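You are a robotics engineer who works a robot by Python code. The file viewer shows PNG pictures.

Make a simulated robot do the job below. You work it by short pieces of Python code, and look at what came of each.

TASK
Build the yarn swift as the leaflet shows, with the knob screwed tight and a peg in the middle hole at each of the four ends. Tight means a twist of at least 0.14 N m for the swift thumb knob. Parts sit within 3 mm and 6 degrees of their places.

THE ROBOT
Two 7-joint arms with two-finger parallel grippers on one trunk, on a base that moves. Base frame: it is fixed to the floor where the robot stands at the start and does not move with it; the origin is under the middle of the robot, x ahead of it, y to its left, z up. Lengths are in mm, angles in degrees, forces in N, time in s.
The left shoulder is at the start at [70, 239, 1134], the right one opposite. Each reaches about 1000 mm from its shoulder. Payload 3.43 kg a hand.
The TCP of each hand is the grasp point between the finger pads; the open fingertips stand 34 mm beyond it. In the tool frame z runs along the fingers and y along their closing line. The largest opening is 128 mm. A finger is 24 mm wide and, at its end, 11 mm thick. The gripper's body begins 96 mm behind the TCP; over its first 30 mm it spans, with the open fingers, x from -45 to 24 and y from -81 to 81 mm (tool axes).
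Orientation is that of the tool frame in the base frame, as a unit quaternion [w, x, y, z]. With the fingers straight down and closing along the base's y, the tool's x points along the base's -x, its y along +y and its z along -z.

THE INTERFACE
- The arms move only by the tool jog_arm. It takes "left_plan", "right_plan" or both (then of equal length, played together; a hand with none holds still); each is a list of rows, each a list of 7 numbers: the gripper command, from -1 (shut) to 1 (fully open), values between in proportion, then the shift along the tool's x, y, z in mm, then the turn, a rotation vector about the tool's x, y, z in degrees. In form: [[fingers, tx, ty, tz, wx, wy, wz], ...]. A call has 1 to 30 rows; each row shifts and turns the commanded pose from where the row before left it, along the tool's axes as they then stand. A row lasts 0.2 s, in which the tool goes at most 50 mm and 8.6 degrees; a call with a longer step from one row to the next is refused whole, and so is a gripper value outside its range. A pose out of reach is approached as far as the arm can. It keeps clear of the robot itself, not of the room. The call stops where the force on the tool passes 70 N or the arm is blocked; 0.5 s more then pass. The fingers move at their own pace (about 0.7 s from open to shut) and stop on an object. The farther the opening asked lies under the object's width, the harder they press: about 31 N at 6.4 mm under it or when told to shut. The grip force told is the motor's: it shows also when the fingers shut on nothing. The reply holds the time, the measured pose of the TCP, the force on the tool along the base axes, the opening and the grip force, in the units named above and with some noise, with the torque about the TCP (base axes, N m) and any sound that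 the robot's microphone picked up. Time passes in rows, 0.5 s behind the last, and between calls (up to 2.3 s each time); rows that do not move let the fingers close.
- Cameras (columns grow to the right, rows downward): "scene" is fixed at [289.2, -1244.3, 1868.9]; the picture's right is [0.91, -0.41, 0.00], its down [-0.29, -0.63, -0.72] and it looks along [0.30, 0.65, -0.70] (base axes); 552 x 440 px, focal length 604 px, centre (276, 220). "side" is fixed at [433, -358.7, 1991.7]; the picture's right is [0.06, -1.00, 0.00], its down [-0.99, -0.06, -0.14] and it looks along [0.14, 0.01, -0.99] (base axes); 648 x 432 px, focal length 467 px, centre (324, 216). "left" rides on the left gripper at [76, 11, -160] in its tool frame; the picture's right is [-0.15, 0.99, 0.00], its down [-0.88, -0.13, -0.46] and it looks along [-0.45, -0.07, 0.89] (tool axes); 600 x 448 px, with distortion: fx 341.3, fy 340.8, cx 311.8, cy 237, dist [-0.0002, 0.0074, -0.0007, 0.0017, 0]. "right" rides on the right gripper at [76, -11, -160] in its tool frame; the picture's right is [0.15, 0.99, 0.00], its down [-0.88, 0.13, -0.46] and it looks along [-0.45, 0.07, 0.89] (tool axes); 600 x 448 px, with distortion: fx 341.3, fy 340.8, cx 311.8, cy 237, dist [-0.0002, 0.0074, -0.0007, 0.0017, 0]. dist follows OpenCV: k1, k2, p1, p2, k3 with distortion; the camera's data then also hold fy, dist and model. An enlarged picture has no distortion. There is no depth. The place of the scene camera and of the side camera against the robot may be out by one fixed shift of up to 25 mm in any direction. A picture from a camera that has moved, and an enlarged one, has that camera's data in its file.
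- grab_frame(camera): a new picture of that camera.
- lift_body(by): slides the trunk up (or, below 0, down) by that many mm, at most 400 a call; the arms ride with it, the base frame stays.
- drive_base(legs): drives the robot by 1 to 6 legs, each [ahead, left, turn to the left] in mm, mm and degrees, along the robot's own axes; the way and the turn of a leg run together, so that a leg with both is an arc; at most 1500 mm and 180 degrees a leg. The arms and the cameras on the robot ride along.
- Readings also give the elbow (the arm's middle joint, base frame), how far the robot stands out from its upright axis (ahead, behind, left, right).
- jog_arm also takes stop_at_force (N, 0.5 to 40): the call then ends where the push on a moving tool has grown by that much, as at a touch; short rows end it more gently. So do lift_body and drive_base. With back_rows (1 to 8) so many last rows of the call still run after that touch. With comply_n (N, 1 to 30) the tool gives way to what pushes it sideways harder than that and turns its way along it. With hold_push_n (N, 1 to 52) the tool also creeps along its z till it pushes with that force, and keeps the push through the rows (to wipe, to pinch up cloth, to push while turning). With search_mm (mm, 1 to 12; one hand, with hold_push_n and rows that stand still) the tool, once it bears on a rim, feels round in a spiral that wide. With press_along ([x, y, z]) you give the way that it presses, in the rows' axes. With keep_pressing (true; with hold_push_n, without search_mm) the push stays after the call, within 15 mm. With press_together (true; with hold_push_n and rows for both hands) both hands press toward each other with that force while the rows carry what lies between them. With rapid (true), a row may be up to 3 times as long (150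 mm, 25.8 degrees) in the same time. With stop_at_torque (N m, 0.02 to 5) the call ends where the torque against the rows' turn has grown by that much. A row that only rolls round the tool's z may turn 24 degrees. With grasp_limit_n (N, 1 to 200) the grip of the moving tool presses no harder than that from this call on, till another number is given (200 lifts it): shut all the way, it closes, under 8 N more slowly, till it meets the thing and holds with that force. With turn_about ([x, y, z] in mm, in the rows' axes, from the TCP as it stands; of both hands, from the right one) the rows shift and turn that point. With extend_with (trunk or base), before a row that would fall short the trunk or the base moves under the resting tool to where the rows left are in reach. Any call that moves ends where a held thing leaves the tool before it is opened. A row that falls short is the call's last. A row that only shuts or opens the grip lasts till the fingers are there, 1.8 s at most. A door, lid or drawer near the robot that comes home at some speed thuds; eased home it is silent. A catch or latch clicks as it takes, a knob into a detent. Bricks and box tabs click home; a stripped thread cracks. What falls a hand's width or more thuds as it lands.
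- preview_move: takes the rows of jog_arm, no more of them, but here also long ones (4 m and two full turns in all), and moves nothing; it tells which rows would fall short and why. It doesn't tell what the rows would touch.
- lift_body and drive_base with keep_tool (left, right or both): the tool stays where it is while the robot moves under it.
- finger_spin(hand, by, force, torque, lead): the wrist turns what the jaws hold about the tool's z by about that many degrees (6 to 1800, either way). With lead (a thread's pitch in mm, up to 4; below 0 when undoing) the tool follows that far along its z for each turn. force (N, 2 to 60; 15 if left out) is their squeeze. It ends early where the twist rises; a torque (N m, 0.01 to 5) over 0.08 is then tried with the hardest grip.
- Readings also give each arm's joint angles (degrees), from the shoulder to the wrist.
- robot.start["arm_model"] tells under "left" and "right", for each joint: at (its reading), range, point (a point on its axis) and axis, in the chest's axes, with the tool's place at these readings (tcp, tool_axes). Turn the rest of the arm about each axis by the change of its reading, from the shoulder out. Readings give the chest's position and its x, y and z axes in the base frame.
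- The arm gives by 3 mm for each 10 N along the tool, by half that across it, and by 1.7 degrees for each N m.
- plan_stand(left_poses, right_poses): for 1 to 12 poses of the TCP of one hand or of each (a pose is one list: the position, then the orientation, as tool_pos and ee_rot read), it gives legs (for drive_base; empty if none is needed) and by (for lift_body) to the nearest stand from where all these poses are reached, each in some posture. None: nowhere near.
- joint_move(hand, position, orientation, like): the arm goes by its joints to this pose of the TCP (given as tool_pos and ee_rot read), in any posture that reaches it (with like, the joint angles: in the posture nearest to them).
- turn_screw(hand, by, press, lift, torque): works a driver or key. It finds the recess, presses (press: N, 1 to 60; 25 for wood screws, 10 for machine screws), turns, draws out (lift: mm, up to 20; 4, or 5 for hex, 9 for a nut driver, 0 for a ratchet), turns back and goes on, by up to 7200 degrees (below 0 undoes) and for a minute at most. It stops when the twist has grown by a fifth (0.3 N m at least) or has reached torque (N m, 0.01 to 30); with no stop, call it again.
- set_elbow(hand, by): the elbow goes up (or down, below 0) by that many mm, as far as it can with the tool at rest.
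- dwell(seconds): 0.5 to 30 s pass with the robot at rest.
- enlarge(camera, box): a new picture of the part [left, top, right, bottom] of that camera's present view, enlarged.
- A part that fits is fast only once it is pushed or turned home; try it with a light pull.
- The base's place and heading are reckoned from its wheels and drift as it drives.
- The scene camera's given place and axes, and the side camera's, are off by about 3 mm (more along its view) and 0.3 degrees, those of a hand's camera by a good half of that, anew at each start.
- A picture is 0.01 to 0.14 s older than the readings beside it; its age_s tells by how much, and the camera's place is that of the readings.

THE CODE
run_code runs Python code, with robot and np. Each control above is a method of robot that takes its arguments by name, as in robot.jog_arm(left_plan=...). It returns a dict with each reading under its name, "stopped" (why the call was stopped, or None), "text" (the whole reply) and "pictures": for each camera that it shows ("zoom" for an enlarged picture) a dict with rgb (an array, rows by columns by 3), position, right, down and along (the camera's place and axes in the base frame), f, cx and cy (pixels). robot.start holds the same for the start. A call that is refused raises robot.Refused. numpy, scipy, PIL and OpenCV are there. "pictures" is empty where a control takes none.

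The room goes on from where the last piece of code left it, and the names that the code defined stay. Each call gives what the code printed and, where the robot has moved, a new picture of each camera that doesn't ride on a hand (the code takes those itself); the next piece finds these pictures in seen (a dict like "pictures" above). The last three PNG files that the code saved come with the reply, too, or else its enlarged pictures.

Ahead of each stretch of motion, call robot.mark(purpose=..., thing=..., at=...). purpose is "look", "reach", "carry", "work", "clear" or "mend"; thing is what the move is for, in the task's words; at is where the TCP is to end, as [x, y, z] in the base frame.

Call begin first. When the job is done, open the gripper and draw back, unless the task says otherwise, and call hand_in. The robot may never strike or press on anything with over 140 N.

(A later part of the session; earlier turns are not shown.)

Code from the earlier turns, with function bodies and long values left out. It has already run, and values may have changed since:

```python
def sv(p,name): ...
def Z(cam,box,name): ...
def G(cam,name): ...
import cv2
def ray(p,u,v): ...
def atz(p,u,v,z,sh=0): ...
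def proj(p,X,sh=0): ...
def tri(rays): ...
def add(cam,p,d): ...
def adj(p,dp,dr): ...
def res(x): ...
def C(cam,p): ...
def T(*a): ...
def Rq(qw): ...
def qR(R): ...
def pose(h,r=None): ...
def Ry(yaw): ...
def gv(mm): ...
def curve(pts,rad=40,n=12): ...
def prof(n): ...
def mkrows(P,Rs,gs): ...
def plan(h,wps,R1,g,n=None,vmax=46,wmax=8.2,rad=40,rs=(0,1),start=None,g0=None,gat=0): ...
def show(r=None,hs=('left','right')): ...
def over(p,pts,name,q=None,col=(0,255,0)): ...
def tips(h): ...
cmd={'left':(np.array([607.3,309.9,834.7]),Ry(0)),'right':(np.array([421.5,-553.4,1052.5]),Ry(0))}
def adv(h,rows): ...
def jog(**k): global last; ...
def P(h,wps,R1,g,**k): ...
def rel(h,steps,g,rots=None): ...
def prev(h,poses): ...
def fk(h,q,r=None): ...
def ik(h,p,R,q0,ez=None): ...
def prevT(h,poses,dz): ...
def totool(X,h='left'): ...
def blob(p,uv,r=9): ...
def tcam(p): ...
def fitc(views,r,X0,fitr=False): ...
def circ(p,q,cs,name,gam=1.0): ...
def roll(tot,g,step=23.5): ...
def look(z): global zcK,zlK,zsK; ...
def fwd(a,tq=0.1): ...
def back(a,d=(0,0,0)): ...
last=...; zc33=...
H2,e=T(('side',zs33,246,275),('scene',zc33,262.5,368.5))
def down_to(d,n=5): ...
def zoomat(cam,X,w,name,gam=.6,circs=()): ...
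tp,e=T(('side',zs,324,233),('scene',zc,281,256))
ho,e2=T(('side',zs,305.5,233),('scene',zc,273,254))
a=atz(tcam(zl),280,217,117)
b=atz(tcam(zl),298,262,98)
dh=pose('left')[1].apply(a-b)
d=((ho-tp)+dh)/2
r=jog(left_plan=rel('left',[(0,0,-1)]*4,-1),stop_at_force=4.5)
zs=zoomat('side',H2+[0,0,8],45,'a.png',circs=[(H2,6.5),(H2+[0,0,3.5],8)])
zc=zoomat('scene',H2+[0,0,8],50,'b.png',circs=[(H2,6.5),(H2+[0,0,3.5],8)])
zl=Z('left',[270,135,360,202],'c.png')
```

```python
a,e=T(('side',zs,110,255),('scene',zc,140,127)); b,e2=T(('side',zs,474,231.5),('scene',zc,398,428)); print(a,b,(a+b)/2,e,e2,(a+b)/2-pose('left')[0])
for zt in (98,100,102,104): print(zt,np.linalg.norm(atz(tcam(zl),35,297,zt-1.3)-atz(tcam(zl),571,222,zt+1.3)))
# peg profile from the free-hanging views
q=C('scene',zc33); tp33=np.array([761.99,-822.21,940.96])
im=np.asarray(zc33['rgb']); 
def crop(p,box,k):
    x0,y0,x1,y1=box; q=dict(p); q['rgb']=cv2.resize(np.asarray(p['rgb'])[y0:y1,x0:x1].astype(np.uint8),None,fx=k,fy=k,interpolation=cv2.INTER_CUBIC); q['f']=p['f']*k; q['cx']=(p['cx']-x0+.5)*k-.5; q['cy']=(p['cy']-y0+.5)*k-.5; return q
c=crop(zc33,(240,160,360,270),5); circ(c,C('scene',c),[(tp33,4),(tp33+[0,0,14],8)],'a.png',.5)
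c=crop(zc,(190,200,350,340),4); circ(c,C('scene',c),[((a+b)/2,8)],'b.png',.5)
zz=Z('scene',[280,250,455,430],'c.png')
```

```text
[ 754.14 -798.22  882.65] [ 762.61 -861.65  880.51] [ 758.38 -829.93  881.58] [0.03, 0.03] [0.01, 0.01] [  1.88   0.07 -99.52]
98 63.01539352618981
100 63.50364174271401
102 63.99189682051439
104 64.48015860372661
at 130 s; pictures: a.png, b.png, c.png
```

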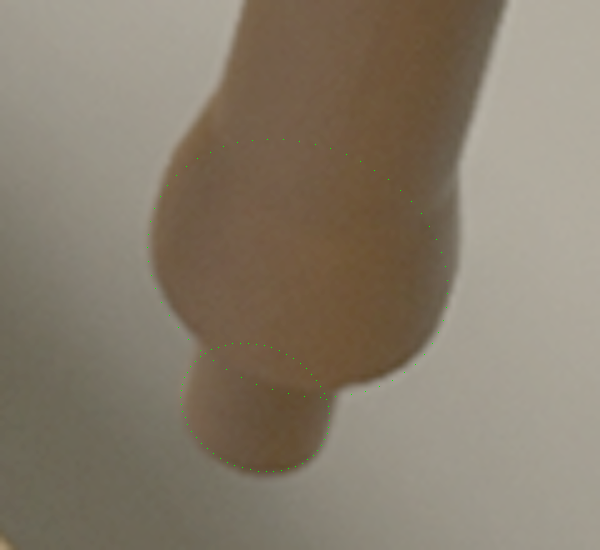

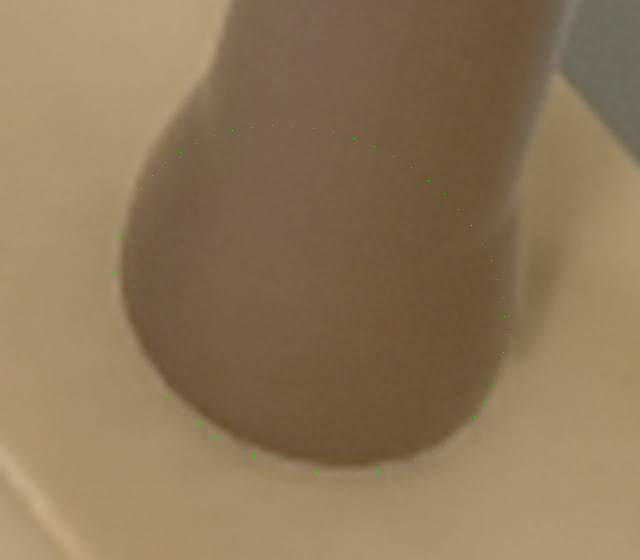

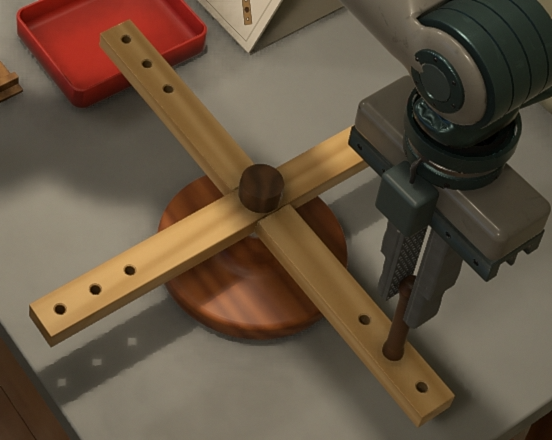

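```python
def to_peg(xy,name,via=()):
    p,R=cmd['left']
    rows=P('left',[(p[0],p[1],1055)]+list(via)+[(xy[0],xy[1],1000),(xy[0],xy[1],924)],R,gv(42),rad=28)
    t=robot.preview_move(left_plan=rows)['text']; print(len(rows),t)
    assert t.startswith('every')
    robot.mark(purpose='reach',thing=name,at=[xy[0],xy[1],924])
    jog(left_plan=rows); show(hs=['left'])
    z=Z('left',[235,125,395,245],'c.png'); circ(z,tcam(z),[((-2.4,0.8,18),9),((-3,0.9,102),8)],'c.png',.6); return z
robot.mark(purpose='clear',thing='first peg',at=[756,-830,1050])
jog(left_plan=rel('left',[(0,0,6.5)],-1)+[[gv(42),0,0,0,0,0,0]]); show(hs=['left'])
z40=to_peg((707.7,-233.9),'second peg')
zs40=Z('side',[360,75,555,270],'a.png'); zc40=Z('scene',[260,250,460,430],'b.png')
```

```text
t 130.7 stopped: None
left [ 756.4 -830.7  987.2] rot [-171.74    0.22   -0.13] F [0.3, -0.1, 0.4] T [-0.04, -0.01, 0.0] open 42.2 grip 0.1 J [83.6, -13.5, -92.4, 66.5, 84.7, -86.4, -90.6]
19 every row is in reach
t 135.1 stopped: None
left [ 709.7 -234.6  921.8] rot [-171.85    0.11   -0.01] F [0.0, 0.2, 0.5] T [-0.02, -0.01, 0.01] open 42.2 grip 0.2 J [77.5, 64.0, -96.0, 114.0, 77.6, -76.5, -119.2]
at 135 s; pictures: scene, side, c.png, a.png, b.png
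```

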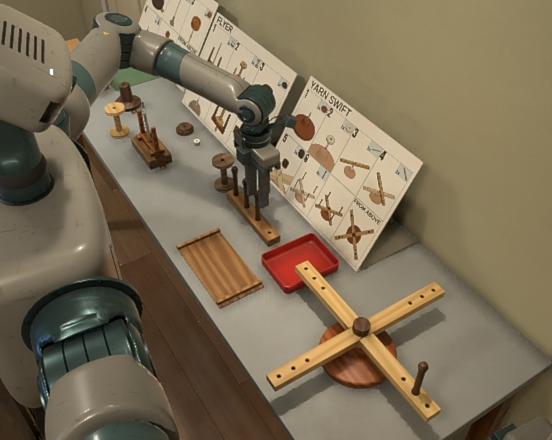

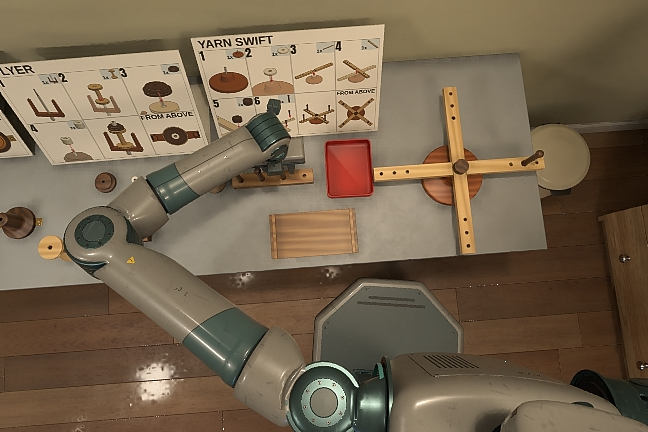

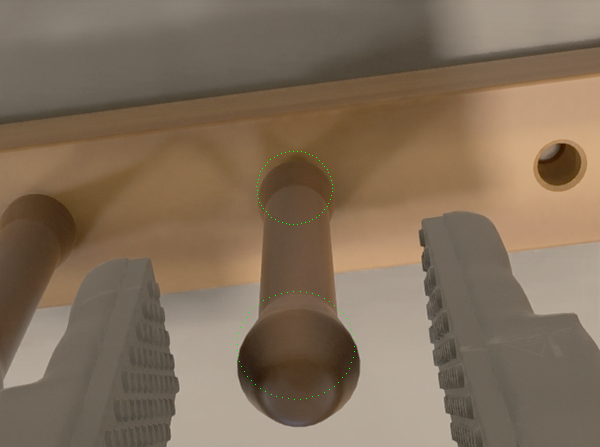

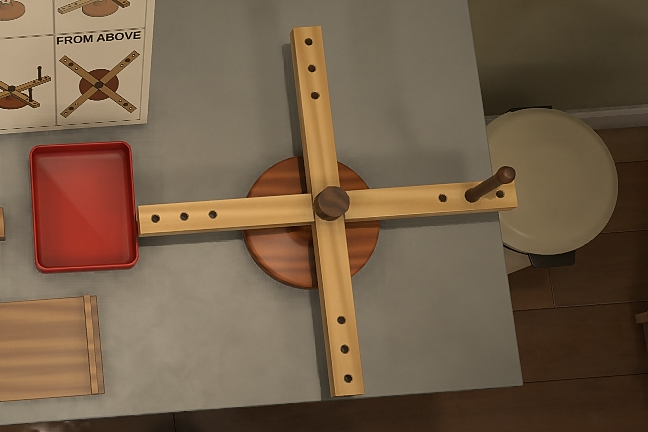

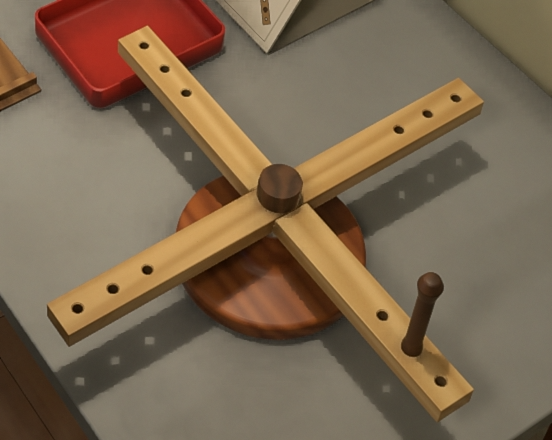

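```python
HH={}
for n,a,b in [('H1',(311.5,68.5),(428,114)),('H3',(344.5,349),(113,289)),('H4',(184,216.5),(164.5,69))]:
    HH[n],e=T(('side',zs40,*blob(zs40,a,6)),('scene',zc40,*blob(zc40,b,7))); print(n,HH[n],e)
print('peg1 head',T(('side',zs40,506,175),('scene',zc40,430,286)))
def grip_peg(z,uv,zt):
    hd=atz(tcam(z),*uv,zt)-[-1.8,.9,0]; print(hd)
    jog(left_plan=[[gv(30),float(hd[0]),float(hd[1]),0,0,0,0],[-1,0,0,0,0,0,0]]); show(hs=['left'])
def carry_peg(xy,name,via=(),zh=1025):
    p,R=cmd['left']
    rows=P('left',[(p[0],p[1],1050)]+list(via)+[(xy[0],xy[1],1050),(xy[0],xy[1],zh)],R,-1,rad=55)
    t=robot.preview_move(left_plan=rows)['text']; print(len(rows),t)
    assert t.startswith('every')
    robot.mark(purpose='carry',thing=name,at=[xy[0],xy[1],987])
    jog(left_plan=rows); show(hs=['left'])
def views(H,dz=20):
    global zs,zc,zl
    zs=zoomat('side',H+[0,0,dz],54,'a.png'); zc=zoomat('scene',H+[0,0,dz],55,'b.png')
    zl=Z('left',[270,135,360,202],'c.png'); circ(zl,zl,[],'c.png',.6)
grip_peg(z40,(299,364),16)
assert 14<last['left_opening']<19
carry_peg(HH['H1'][:2]+[-2,-2],'second peg')
views(HH['H1'])
```

```text
H1 [ 896.47 -648.83  886.55] [0.28, 0.28]
H3 [ 578.31 -690.8   887.35] [0.31, 0.31]
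H4 [ 715.87 -510.89  886.73] [0.29, 0.29]
peg1 head (array([ 757.99, -829.4 ,  971.33]), [0.19, 0.19])
[-2.65  0.09 16.  ]
t 135.8 stopped: None
left [ 706.6 -235.1  922.6] rot [-171.85    0.01    0.11] F [1.8, 0.0, 0.7] T [-0.03, -0.05, 0.02] open 15.8 grip 30.7 J [77.5, 64.2, -96.0, 114.4, 77.5, -76.5, -119.0]
16 every row is in reach
t 139.6 stopped: None
left [ 895.6 -653.6 1024.5] rot [-171.85    0.11   -0.01] F [0.8, -0.1, -0.3] T [0.01, -0.02, -0.02] open 15.8 grip 30.5 J [87.9, 3.4, -91.3, 62.5, 88.6, -87.5, -111.8]
at 140 s; pictures: scene, side, a.png, b.png, c.png
```

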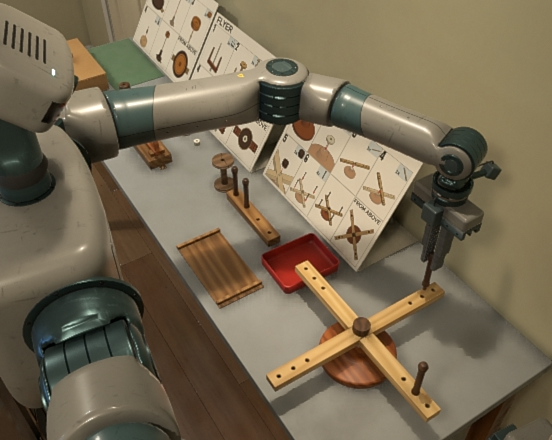

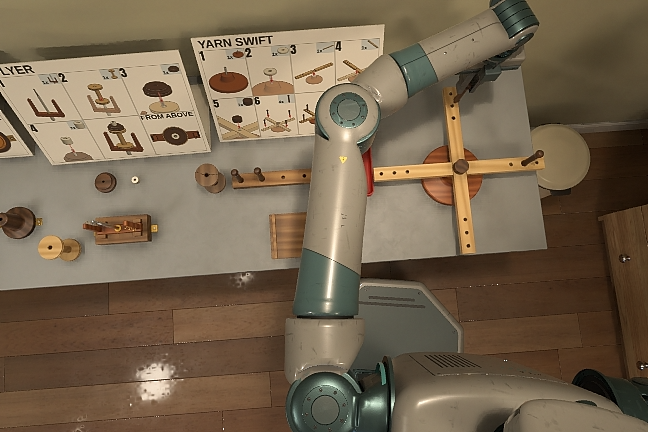

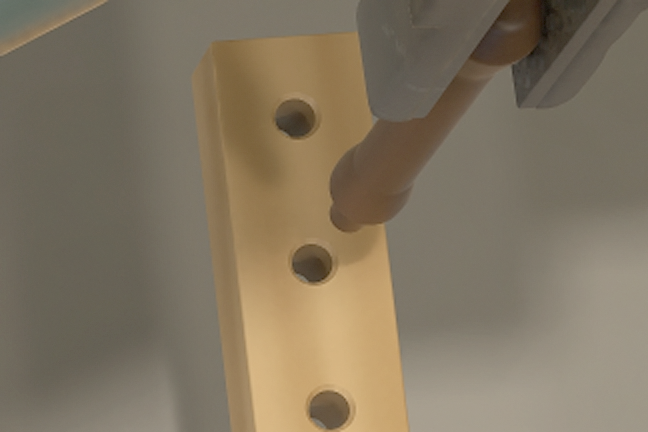

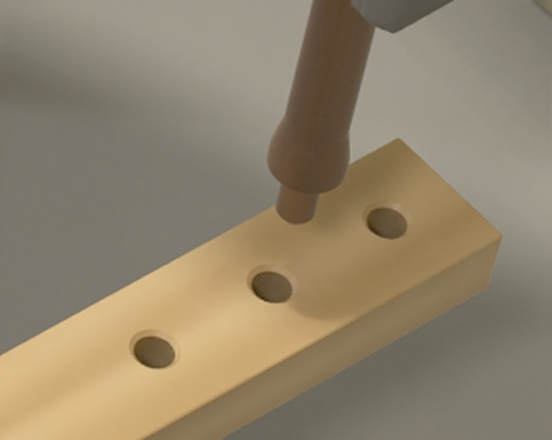

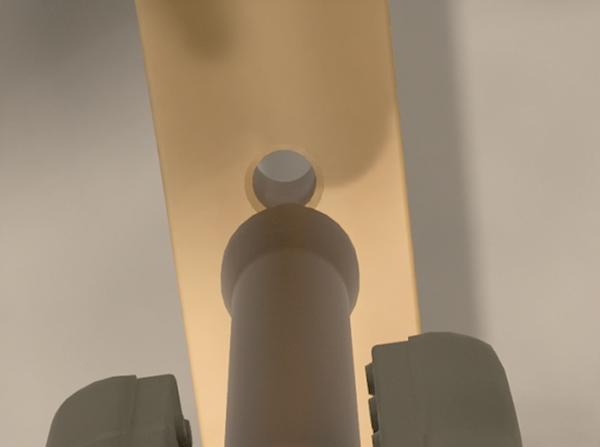

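```python
def offs(ts,tc,hs_,hc,hl,cl):
    tp,e=T(('side',zs,*ts),('scene',zc,*tc)); ho,e2=T(('side',zs,*hs_),('scene',zc,*hc)); print(tp,e,ho,e2,'fixed',ho-tp,'tip-tcp',tp-pose('left')[0])
    zt=pose('left')[0][2]-tp[2]+1
    a=atz(tcam(zl),*hl,zt+tp[2]-ho[2]); b=atz(tcam(zl),*cl,zt-16); dh=pose('left')[1].apply(a-b); print(a,b,'hand',dh)
    d=(ho-tp)*.6+dh*.4; d[2]=ho[2]-tp[2]; print(d); return d
d=offs((348.5,214.5),(295.5,209.5),(313.5,263),(272,283.5),(284.5,182),(290,273))
```

```text
[ 896.85 -650.09  911.82] [0.09, 0.09] [ 896.18 -649.61  887.38] [0.19, 0.19] fixed [ -0.67   0.48 -24.44] tip-tcp [   1.25    3.51 -112.68]
[ -1.79   0.48 138.12] [-1.95  1.02 97.68] hand [ -0.     0.55 -40.44]
[ -0.4    0.51 -24.44]
at 140 s; pictures: none, as the robot has not moved
```

```python
jog(left_plan=rel('left',[(d[0],d[1],-7),(0,0,-10),(0,0,d[2]+17+3.5)],-1)); show(hs=['left'])
views(HH['H1'])
```

```text
t 140.8 stopped: None
left [ 896.2 -651.1 1004.9] rot [-171.85    0.11   -0.01] F [-0.3, 0.9, 0.1] T [-0.01, -0.01, 0.04] open 15.8 grip 30.9 J [86.1, 3.3, -91.8, 61.9, 87.4, -86.3, -112.2]
at 141 s; pictures: scene, side, a.png, b.png, c.png
```

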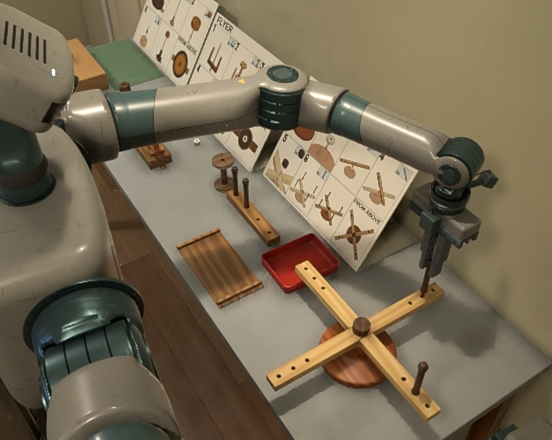

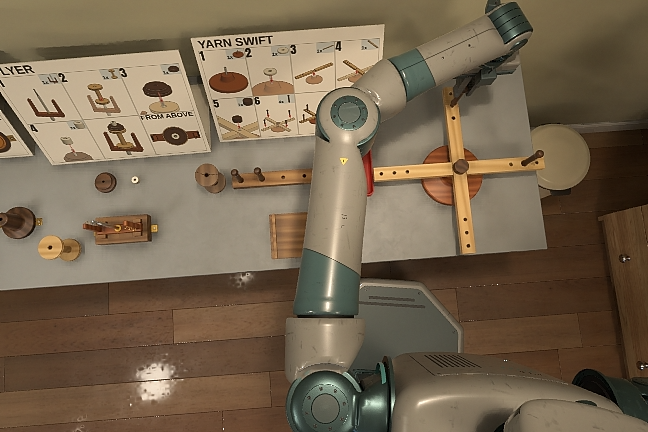

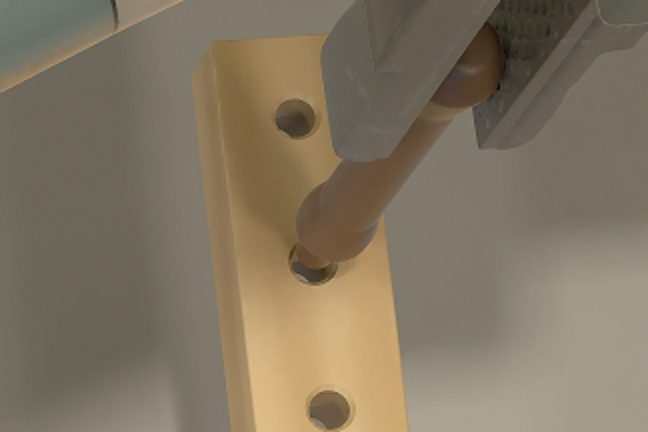

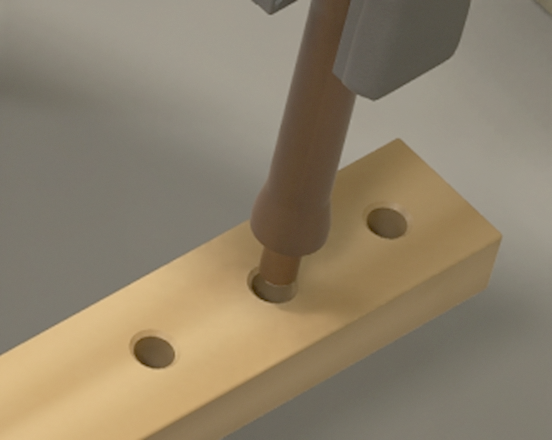

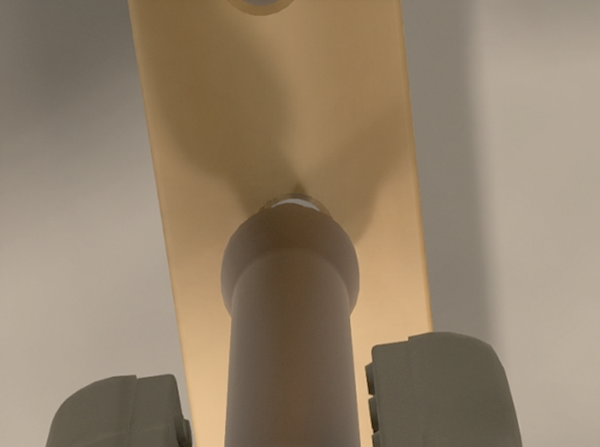

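```python
d=offs((314,251),(278,273),(313.5,263),(272,283.5),(294,235),(290,273))
def insert(d,extra=1.5):
    tot=-d[2]+14.2+extra-0.5
    r=jog(left_plan=rel('left',[(d[0],d[1],-0.5)]+[(0,0,-tot/6)]*6,-1),stop_at_force=4); show(hs=['left'])
insert(d); views(HH['H1'])
```

```text
[ 897.79 -649.07  889.48] [0.05, 0.05] [ 896.18 -649.61  887.38] [0.19, 0.19] fixed [-1.61 -0.55 -2.1 ] tip-tcp [   1.59    2.03 -115.42]
[ -3.48   1.39 118.52] [ -2.77   0.91 100.42] hand [ -0.66  -0.58 -18.1 ]
[-1.23 -0.56 -2.1 ]
t 142.7 stopped: None
left [ 895.  -651.6  985. ] rot [-171.85    0.11   -0.01] F [0.7, 0.4, 0.3] T [0.01, 0.0, 0.04] open 15.8 grip 31.3 J [84.6, 3.3, -92.2, 62.0, 86.3, -85.1, -112.0]
at 143 s; pictures: scene, side, a.png, b.png, c.png
```

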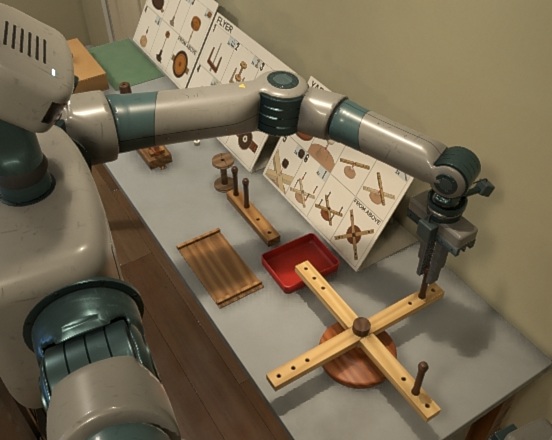

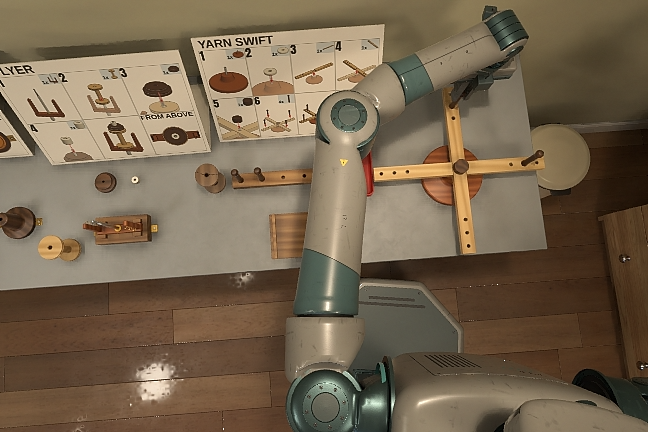

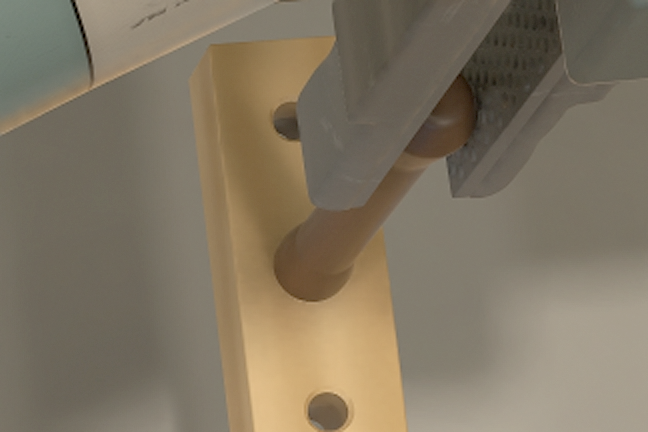

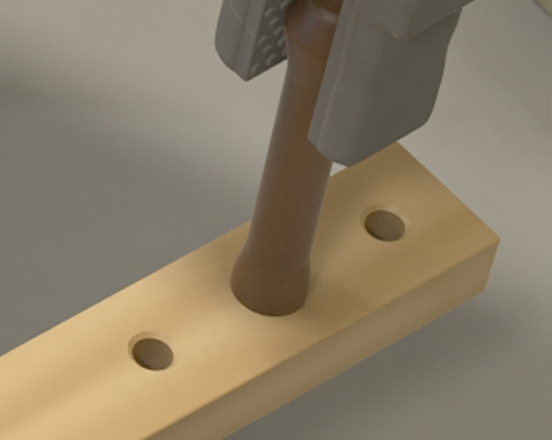

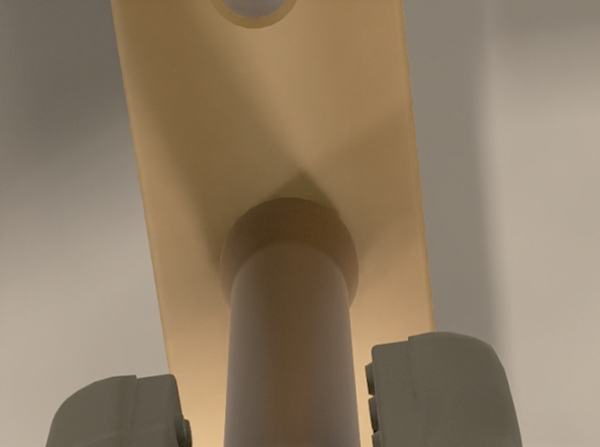

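```python
robot.mark(purpose='clear',thing='second peg',at=[895,-651.6,1050])
jog(left_plan=[[gv(42),0,0,0,0,0,0]])
z50=to_peg((698.3,-179.6),'third peg')
zs50=Z('side',[360,75,555,270],'a.png'); zc50=Z('scene',[260,250,460,430],'b.png')
```

```text
17 every row is in reach
t 147.2 stopped: None
left [ 697.9 -181.   921.6] rot [-171.85    0.11   -0.01] F [0.2, -0.4, -0.3] T [-0.01, 0.01, -0.05] open 41.8 grip 0.1 J [76.6, 69.7, -95.4, 112.3, 78.6, -75.3, -126.7]
at 147 s; pictures: scene, side, c.png, a.png, b.png
```

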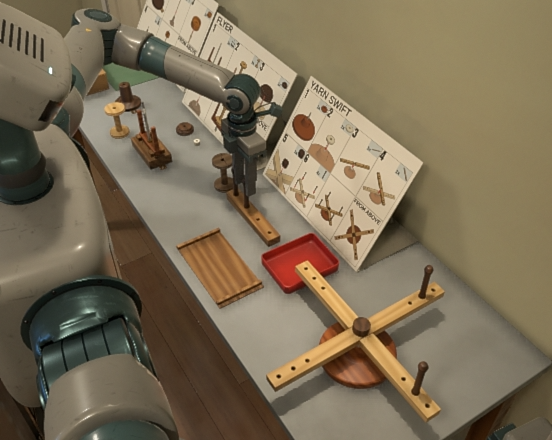

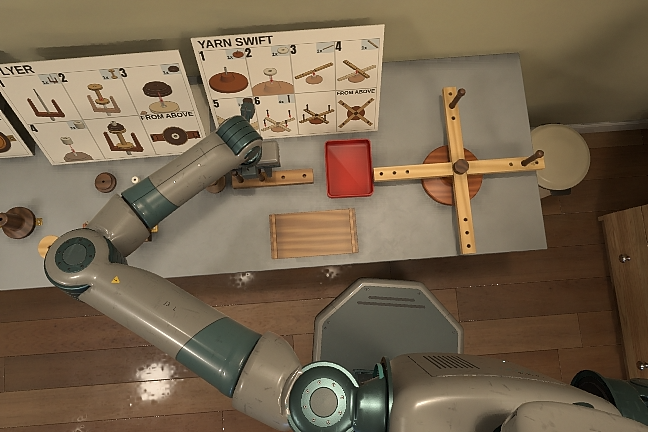

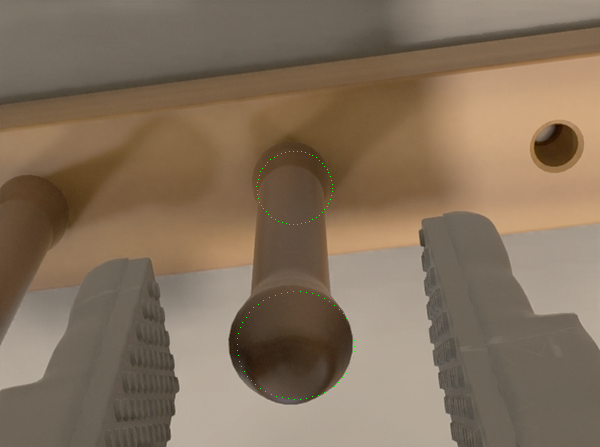

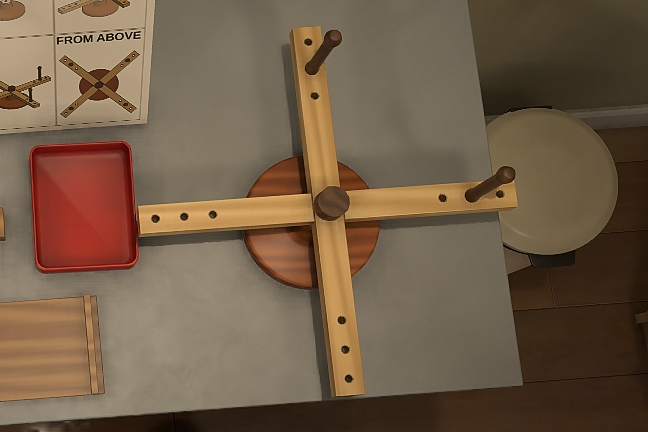

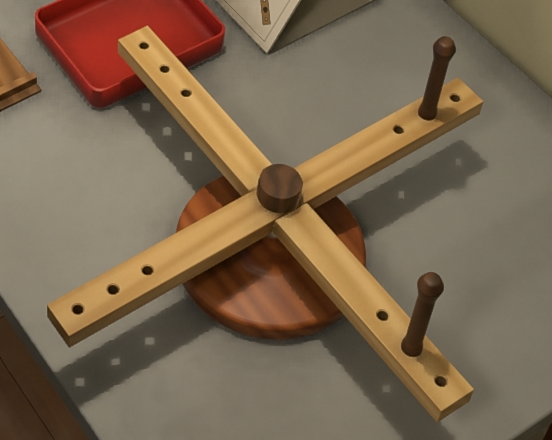

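```python
for n,a,b in [('H3',(345,349.5),(113,289)),('H4',(184,216.5),(164.5,69))]:
    HH[n],e=T(('side',zs50,*blob(zs50,a,6)),('scene',zc50,*blob(zc50,b,7))); print(n,HH[n],e)
jog(left_plan=[[-1,0,0,0,0,0,0]]); show(hs=['left'])
assert 14<last['left_opening']<19
carry_peg(HH['H3'][:2]+[-2.5,-1.5],'third peg',zh=1010)
views(HH['H3'])
```

```text
H3 [ 578.11 -691.38  887.3 ] [0.22, 0.22]
H4 [ 715.85 -510.82  886.63] [0.22, 0.22]
t 147.8 stopped: None
left [ 698.2 -181.   921.6] rot [-171.85    0.24    0.1 ] F [0.0, 1.4, 0.1] T [-0.01, 0.0, -0.01] open 15.7 grip 30.9 J [76.6, 69.7, -95.4, 112.2, 78.6, -75.3, -126.7]
18 every row is in reach
t 152.0 stopped: None
left [ 575.3 -695.5 1011.3] rot [-171.85    0.24    0.1 ] F [0.6, -0.2, -0.5] T [0.03, 0.01, -0.03] open 15.7 grip 31.1 J [86.0, 3.2, -94.2, 118.6, 84.4, -88.0, -55.3]
at 152 s; pictures: scene, side, a.png, b.png, c.png
```

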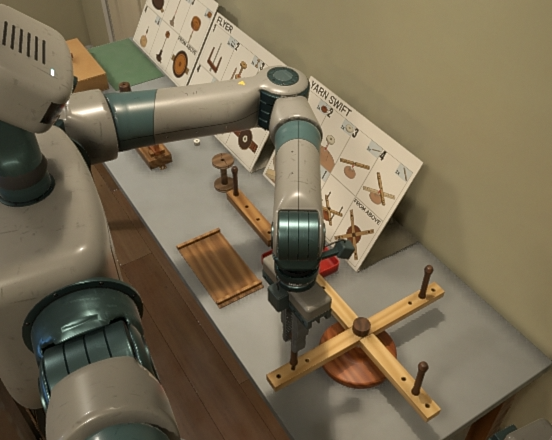

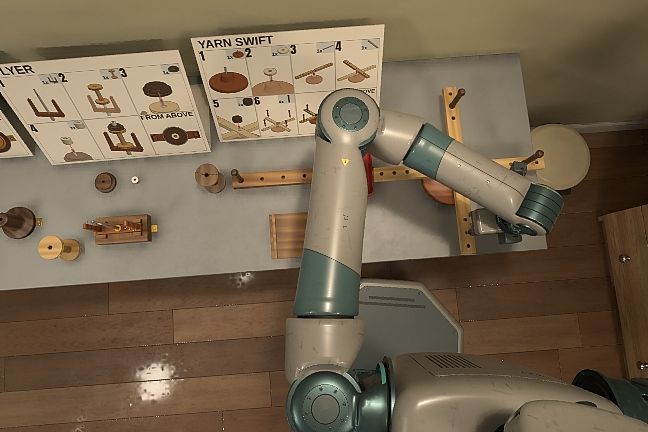

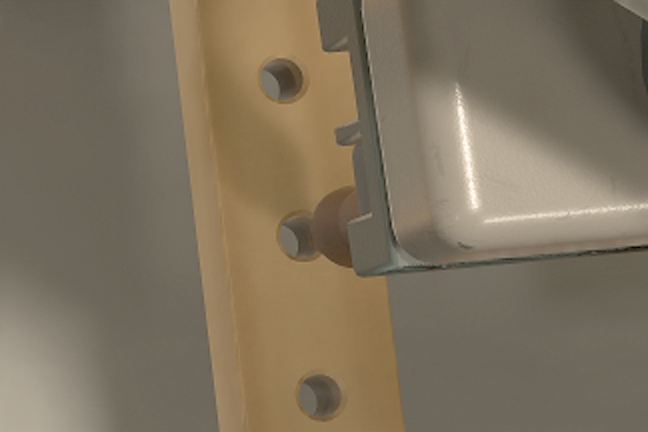

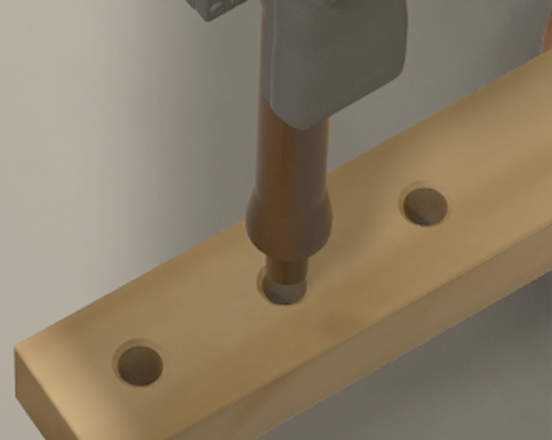

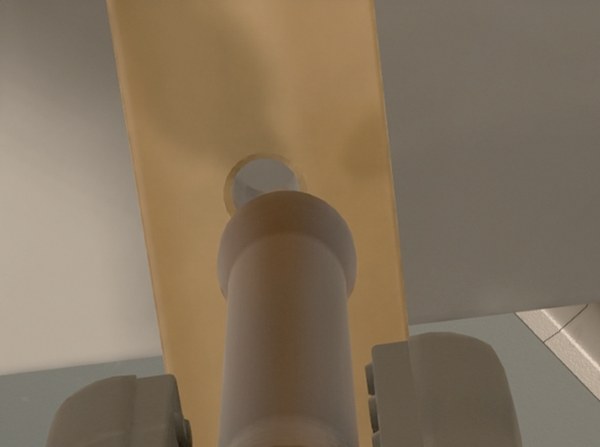

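```python
d=offs((329,233),(286.5,269),(302,236),(283,283),(265,193),(287,259))
print(T(('side',zs,355,227),('scene',zc,288.5,228)))
```

```text
[ 577.46 -694.36  896.79] [0.36, 0.36] [ 577.93 -691.77  887.79] [0.12, 0.12] fixed [ 0.46  2.59 -9.  ] tip-tcp [   2.16    1.14 -114.51]
[  0.72  -1.69 124.51] [-0.78  0.83 99.51] hand [  1.02   2.75 -25.  ]
[ 0.69  2.66 -9.  ]
(array([ 577.17, -694.94,  911.6 ]), [0.24, 0.24])
at 152 s; pictures: none, as the robot has not moved
```

```python
jog(left_plan=rel('left',[(d[0],d[1]*.8,-3),(0,d[1]*.2,-3)],-1)); show(hs=['left'])
views(HH['H3'])
```

```text
t 152.8 stopped: None
left [ 577.3 -691.8 1003.7] rot [-171.85    0.24    0.1 ] F [0.4, 0.2, -0.4] T [-0.01, 0.01, 0.01] open 15.7 grip 30.9 J [85.5, 3.6, -94.8, 118.9, 83.7, -87.7, -55.4]
at 153 s; pictures: scene, side, a.png, b.png, c.png
```

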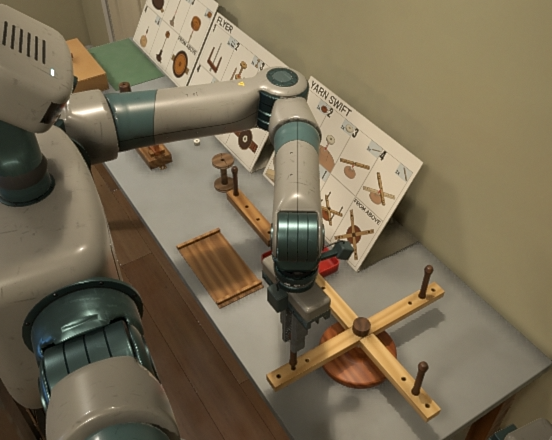

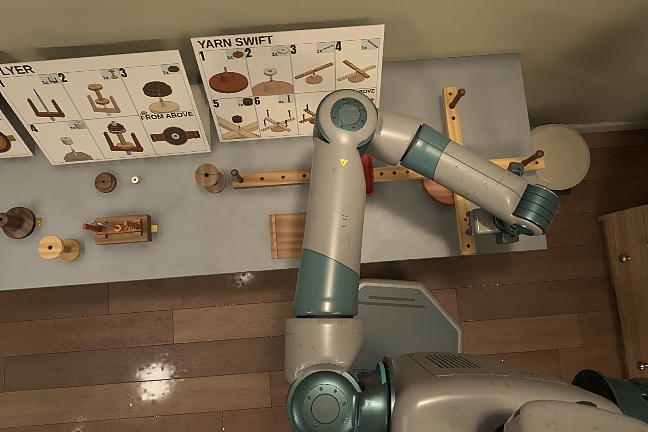

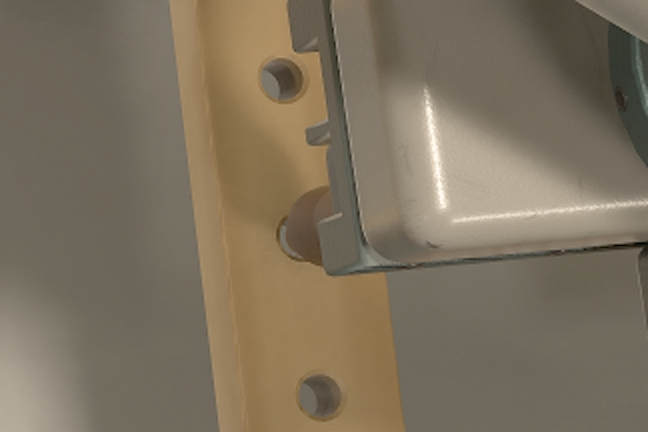

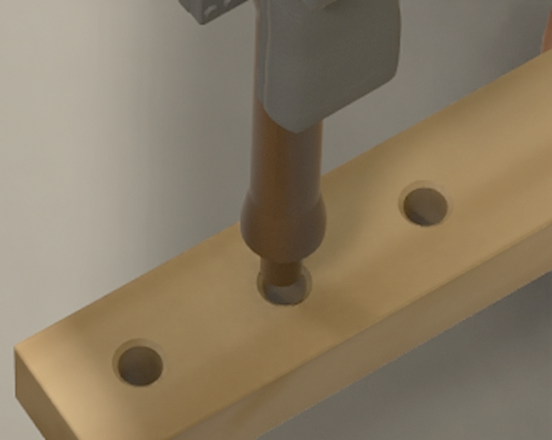

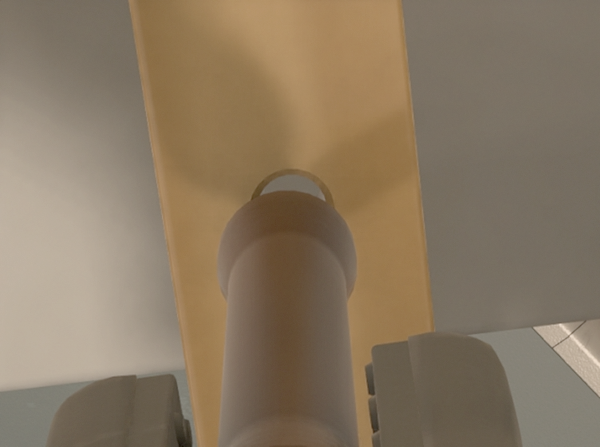

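```python
d=offs((302.5,233),(280.5,271),(302,236),(283,283),(292,210),(287,259))
assert np.hypot(d[0],d[1])<2 and -5<d[2]<0
insert(d); views(HH['H3'])
```

```text
[ 577.97 -690.92  890.76] [0.32, 0.32] [ 577.93 -691.77  887.79] [0.12, 0.12] fixed [-0.04 -0.85 -2.97] tip-tcp [   0.67    0.88 -112.94]
[  0.15   1.65 116.91] [-0.31  0.9  97.94] hand [  0.48  -0.65 -18.98]
[ 0.17 -0.77 -2.97]
t 154.7 stopped: None
left [ 577.9 -692.1  985.5] rot [-171.85    0.13    0.22] F [-0.3, 0.1, -0.6] T [0.03, 0.0, 0.01] open 15.7 grip 30.9 J [84.0, 3.6, -96.4, 118.2, 81.5, -86.9, -55.8]
at 155 s; pictures: scene, side, a.png, b.png, c.png
```

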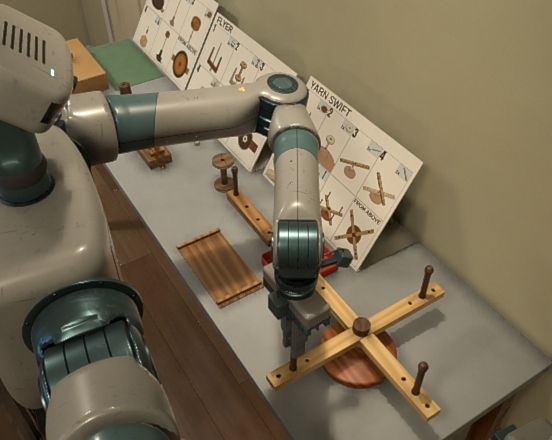

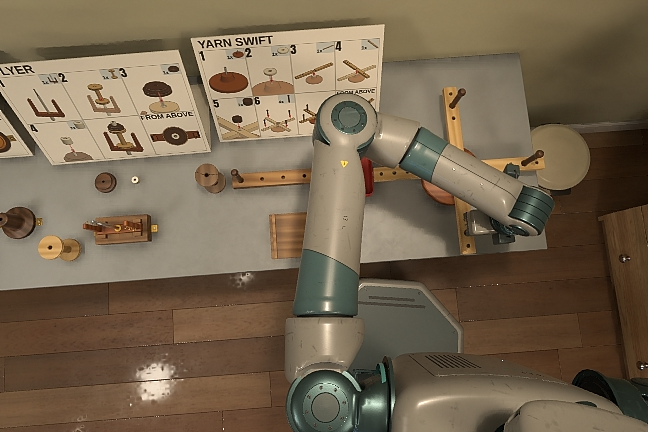

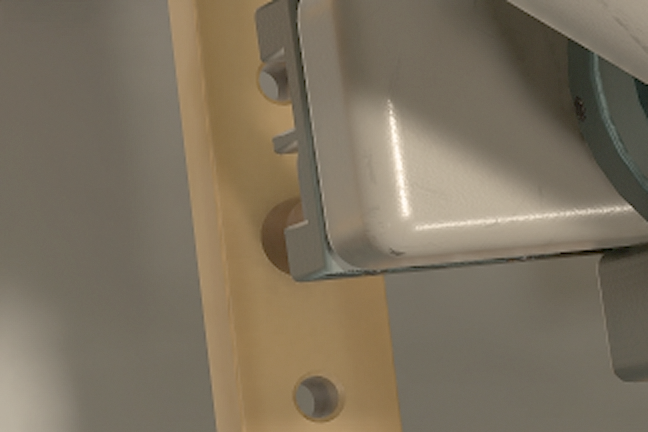

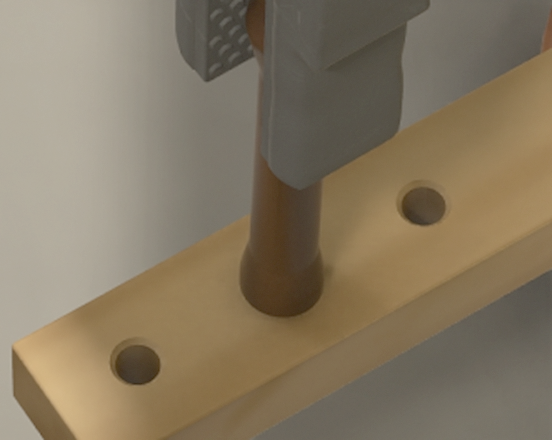

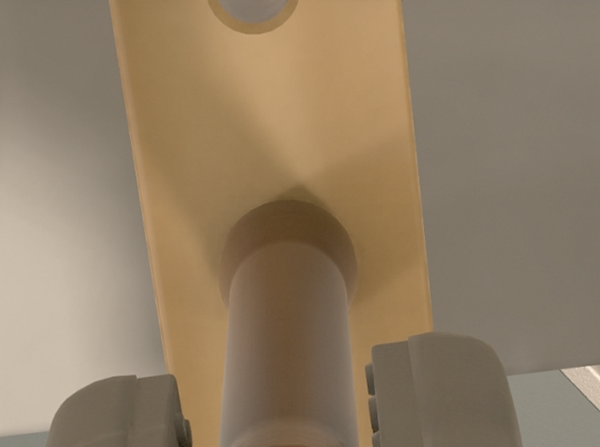

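```python
robot.mark(purpose='clear',thing='third peg',at=[578,-692,1050])
jog(left_plan=[[gv(36),0,0,0,0,0,0]])
p,R=cmd['left']; xy=(691.5,-124.8)
rows=P('left',[(p[0],p[1],1055),(xy[0],xy[1],1000),(xy[0],xy[1],926)],R,gv(36),rad=28)
t=robot.preview_move(left_plan=rows)['text']; print(len(rows),t); assert t.startswith('every')
robot.mark(purpose='reach',thing='fourth peg',at=[xy[0],xy[1],924])
jog(left_plan=rows); show(hs=['left'])
z60=Z('left',[235,125,395,245],'c.png'); circ(z60,tcam(z60),[((-2.4,0.8,18),9),((-3,0.9,102),8)],'c.png',.6)
zs60=Z('side',[360,75,555,270],'a.png'); zc60=Z('scene',[260,250,460,430],'b.png')
```

```text
19 every row is in reach
t 159.6 stopped: None
left [ 692.5 -122.   923.6] rot [-171.85    0.11   -0.01] F [1.8, -0.2, 0.6] T [0.0, 0.03, 0.0] open 36.0 grip 0.0 J [78.0, 74.5, -97.2, 108.3, 80.8, -73.3, -135.6]
at 160 s; pictures: scene, side, c.png, a.png, b.png
```

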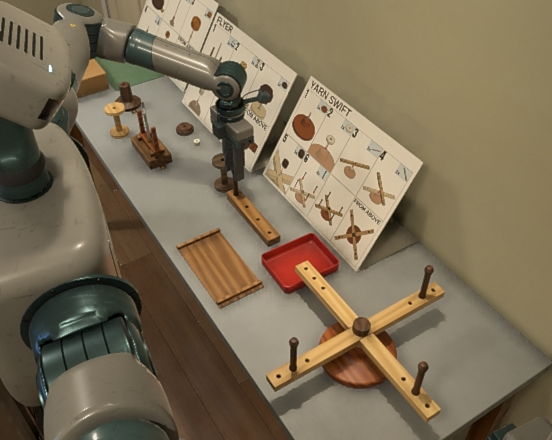

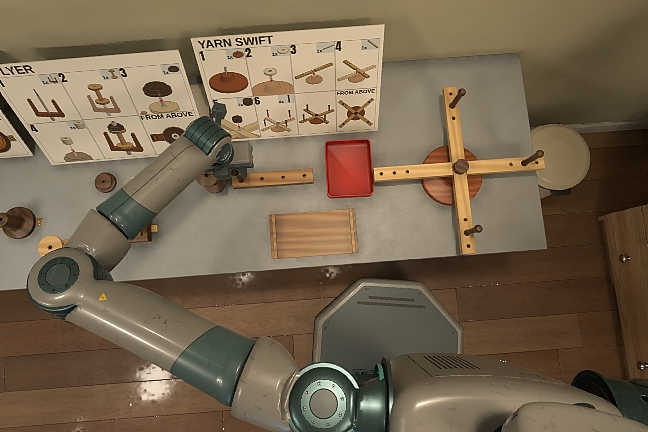

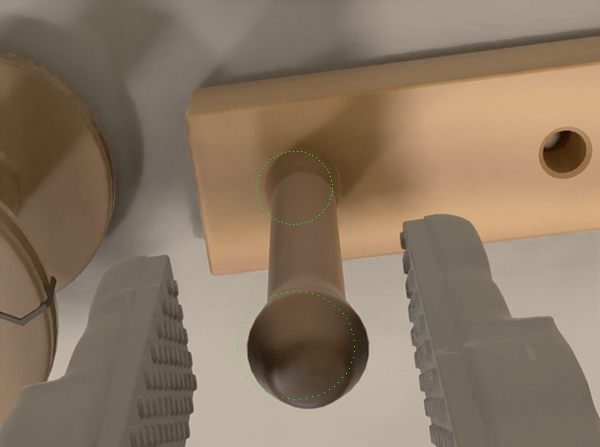

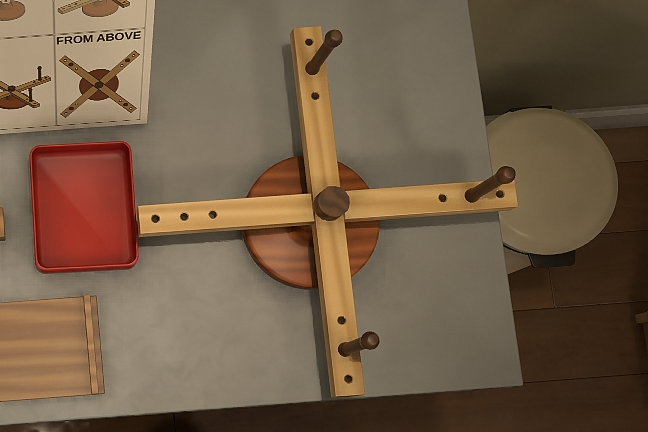

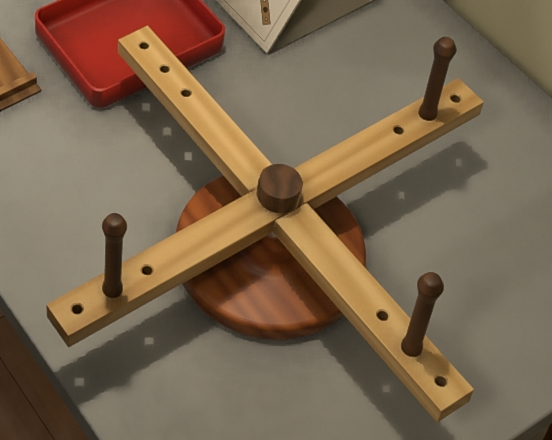

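```python
HH['H4'],e=T(('side',zs60,*blob(zs60,(184,216.5),6)),('scene',zc60,*blob(zc60,(164.5,69),7))); print(HH['H4'],e)
grip_peg(z60,(308,348),17)
assert 14<last['left_opening']<19
carry_peg(HH['H4'][:2]+[-0.8,-1],'fourth peg',zh=1009)
views(HH['H4'])
```

```text
[ 715.81 -510.91  886.75] [0.24, 0.24]
[-0.64  1.77 17.  ]
t 160.3 stopped: None
left [ 693.1 -126.8  925.4] rot [-171.85    0.13    0.22] F [0.0, 1.3, 0.6] T [0.17, 0.01, -0.02] open 16.0 grip 30.6 J [78.0, 74.3, -97.2, 108.7, 80.5, -73.6, -134.9]
15 every row is in reach
t 163.9 stopped: None
left [ 716.1 -513.4 1011.2] rot [-171.85    0.11   -0.01] F [-0.8, -0.1, -0.4] T [0.0, 0.01, 0.02] open 16.0 grip 31.1 J [86.7, 30.3, -93.5, 114.8, 85.2, -86.5, -86.3]
at 164 s; pictures: scene, side, a.png, b.png, c.png
```

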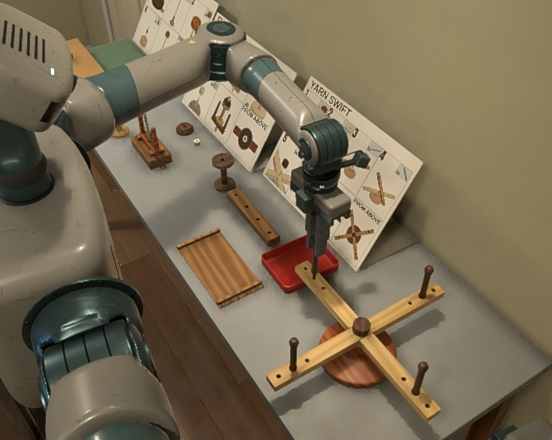

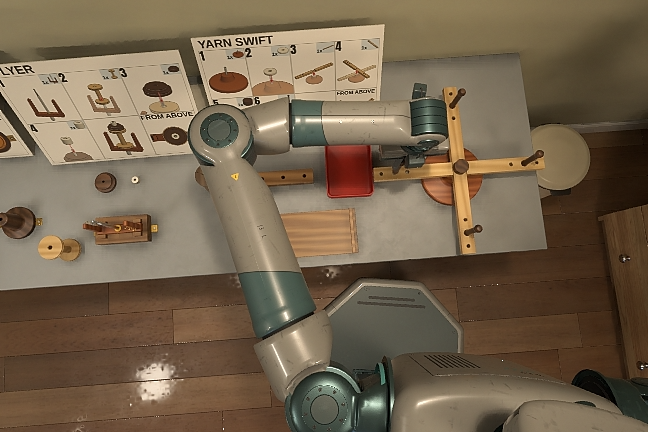

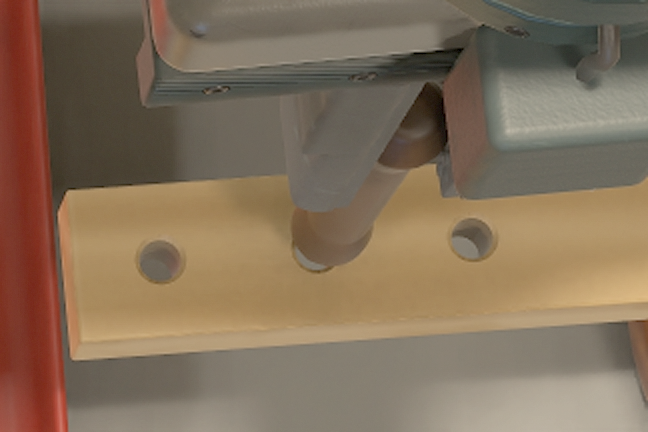

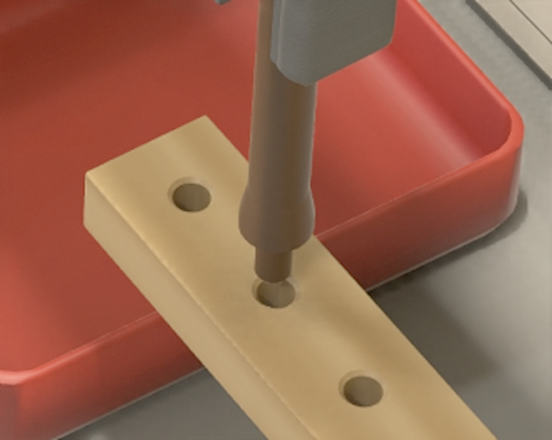

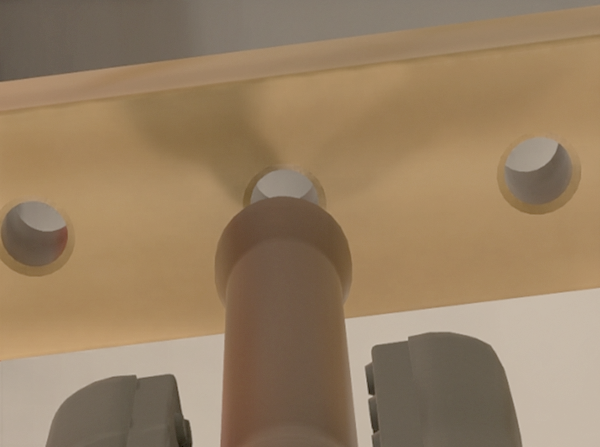

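```python
cl,e=T(('side',zs,331.5,225.5),('scene',zc,276.5,221)); print(cl,e)
ts=proj(C('side',zs),cl-[0,0,15]); print(ts)
d=offs(ts,(273,267.5),(317.5,249.5),(275,291),(284.5,205),(283,264))
assert np.hypot(d[0],d[1])<2
jog(left_plan=rel('left',[(d[0],d[1],(d[2]+3)/2),(0,0,(d[2]+3)/2)],-1)); show(hs=['left'])
views(HH['H4'])
```

```text
[ 715.19 -510.93  909.71] [0.07, 0.07]
[320.31 243.2 ]
[ 715.14 -510.93  894.67] [0.01, 0.01] [ 715.67 -511.46  887.24] [0.03, 0.03] fixed [ 0.54 -0.53 -7.43] tip-tcp [  -0.96    2.47 -116.53]
[ -1.28   0.52 124.96] [ -1.91   0.2  101.53] hand [  0.62  -0.23 -23.43]
[ 0.57 -0.41 -7.43]
t 164.9 stopped: None
left [ 715.5 -512.4 1003.4] rot [-171.85    0.11   -0.01] F [0.4, 0.3, 0.2] T [-0.04, -0.01, 0.02] open 16.0 grip 31.0 J [86.2, 30.3, -93.8, 114.7, 84.6, -86.1, -86.3]
at 165 s; pictures: scene, side, a.png, b.png, c.png
```

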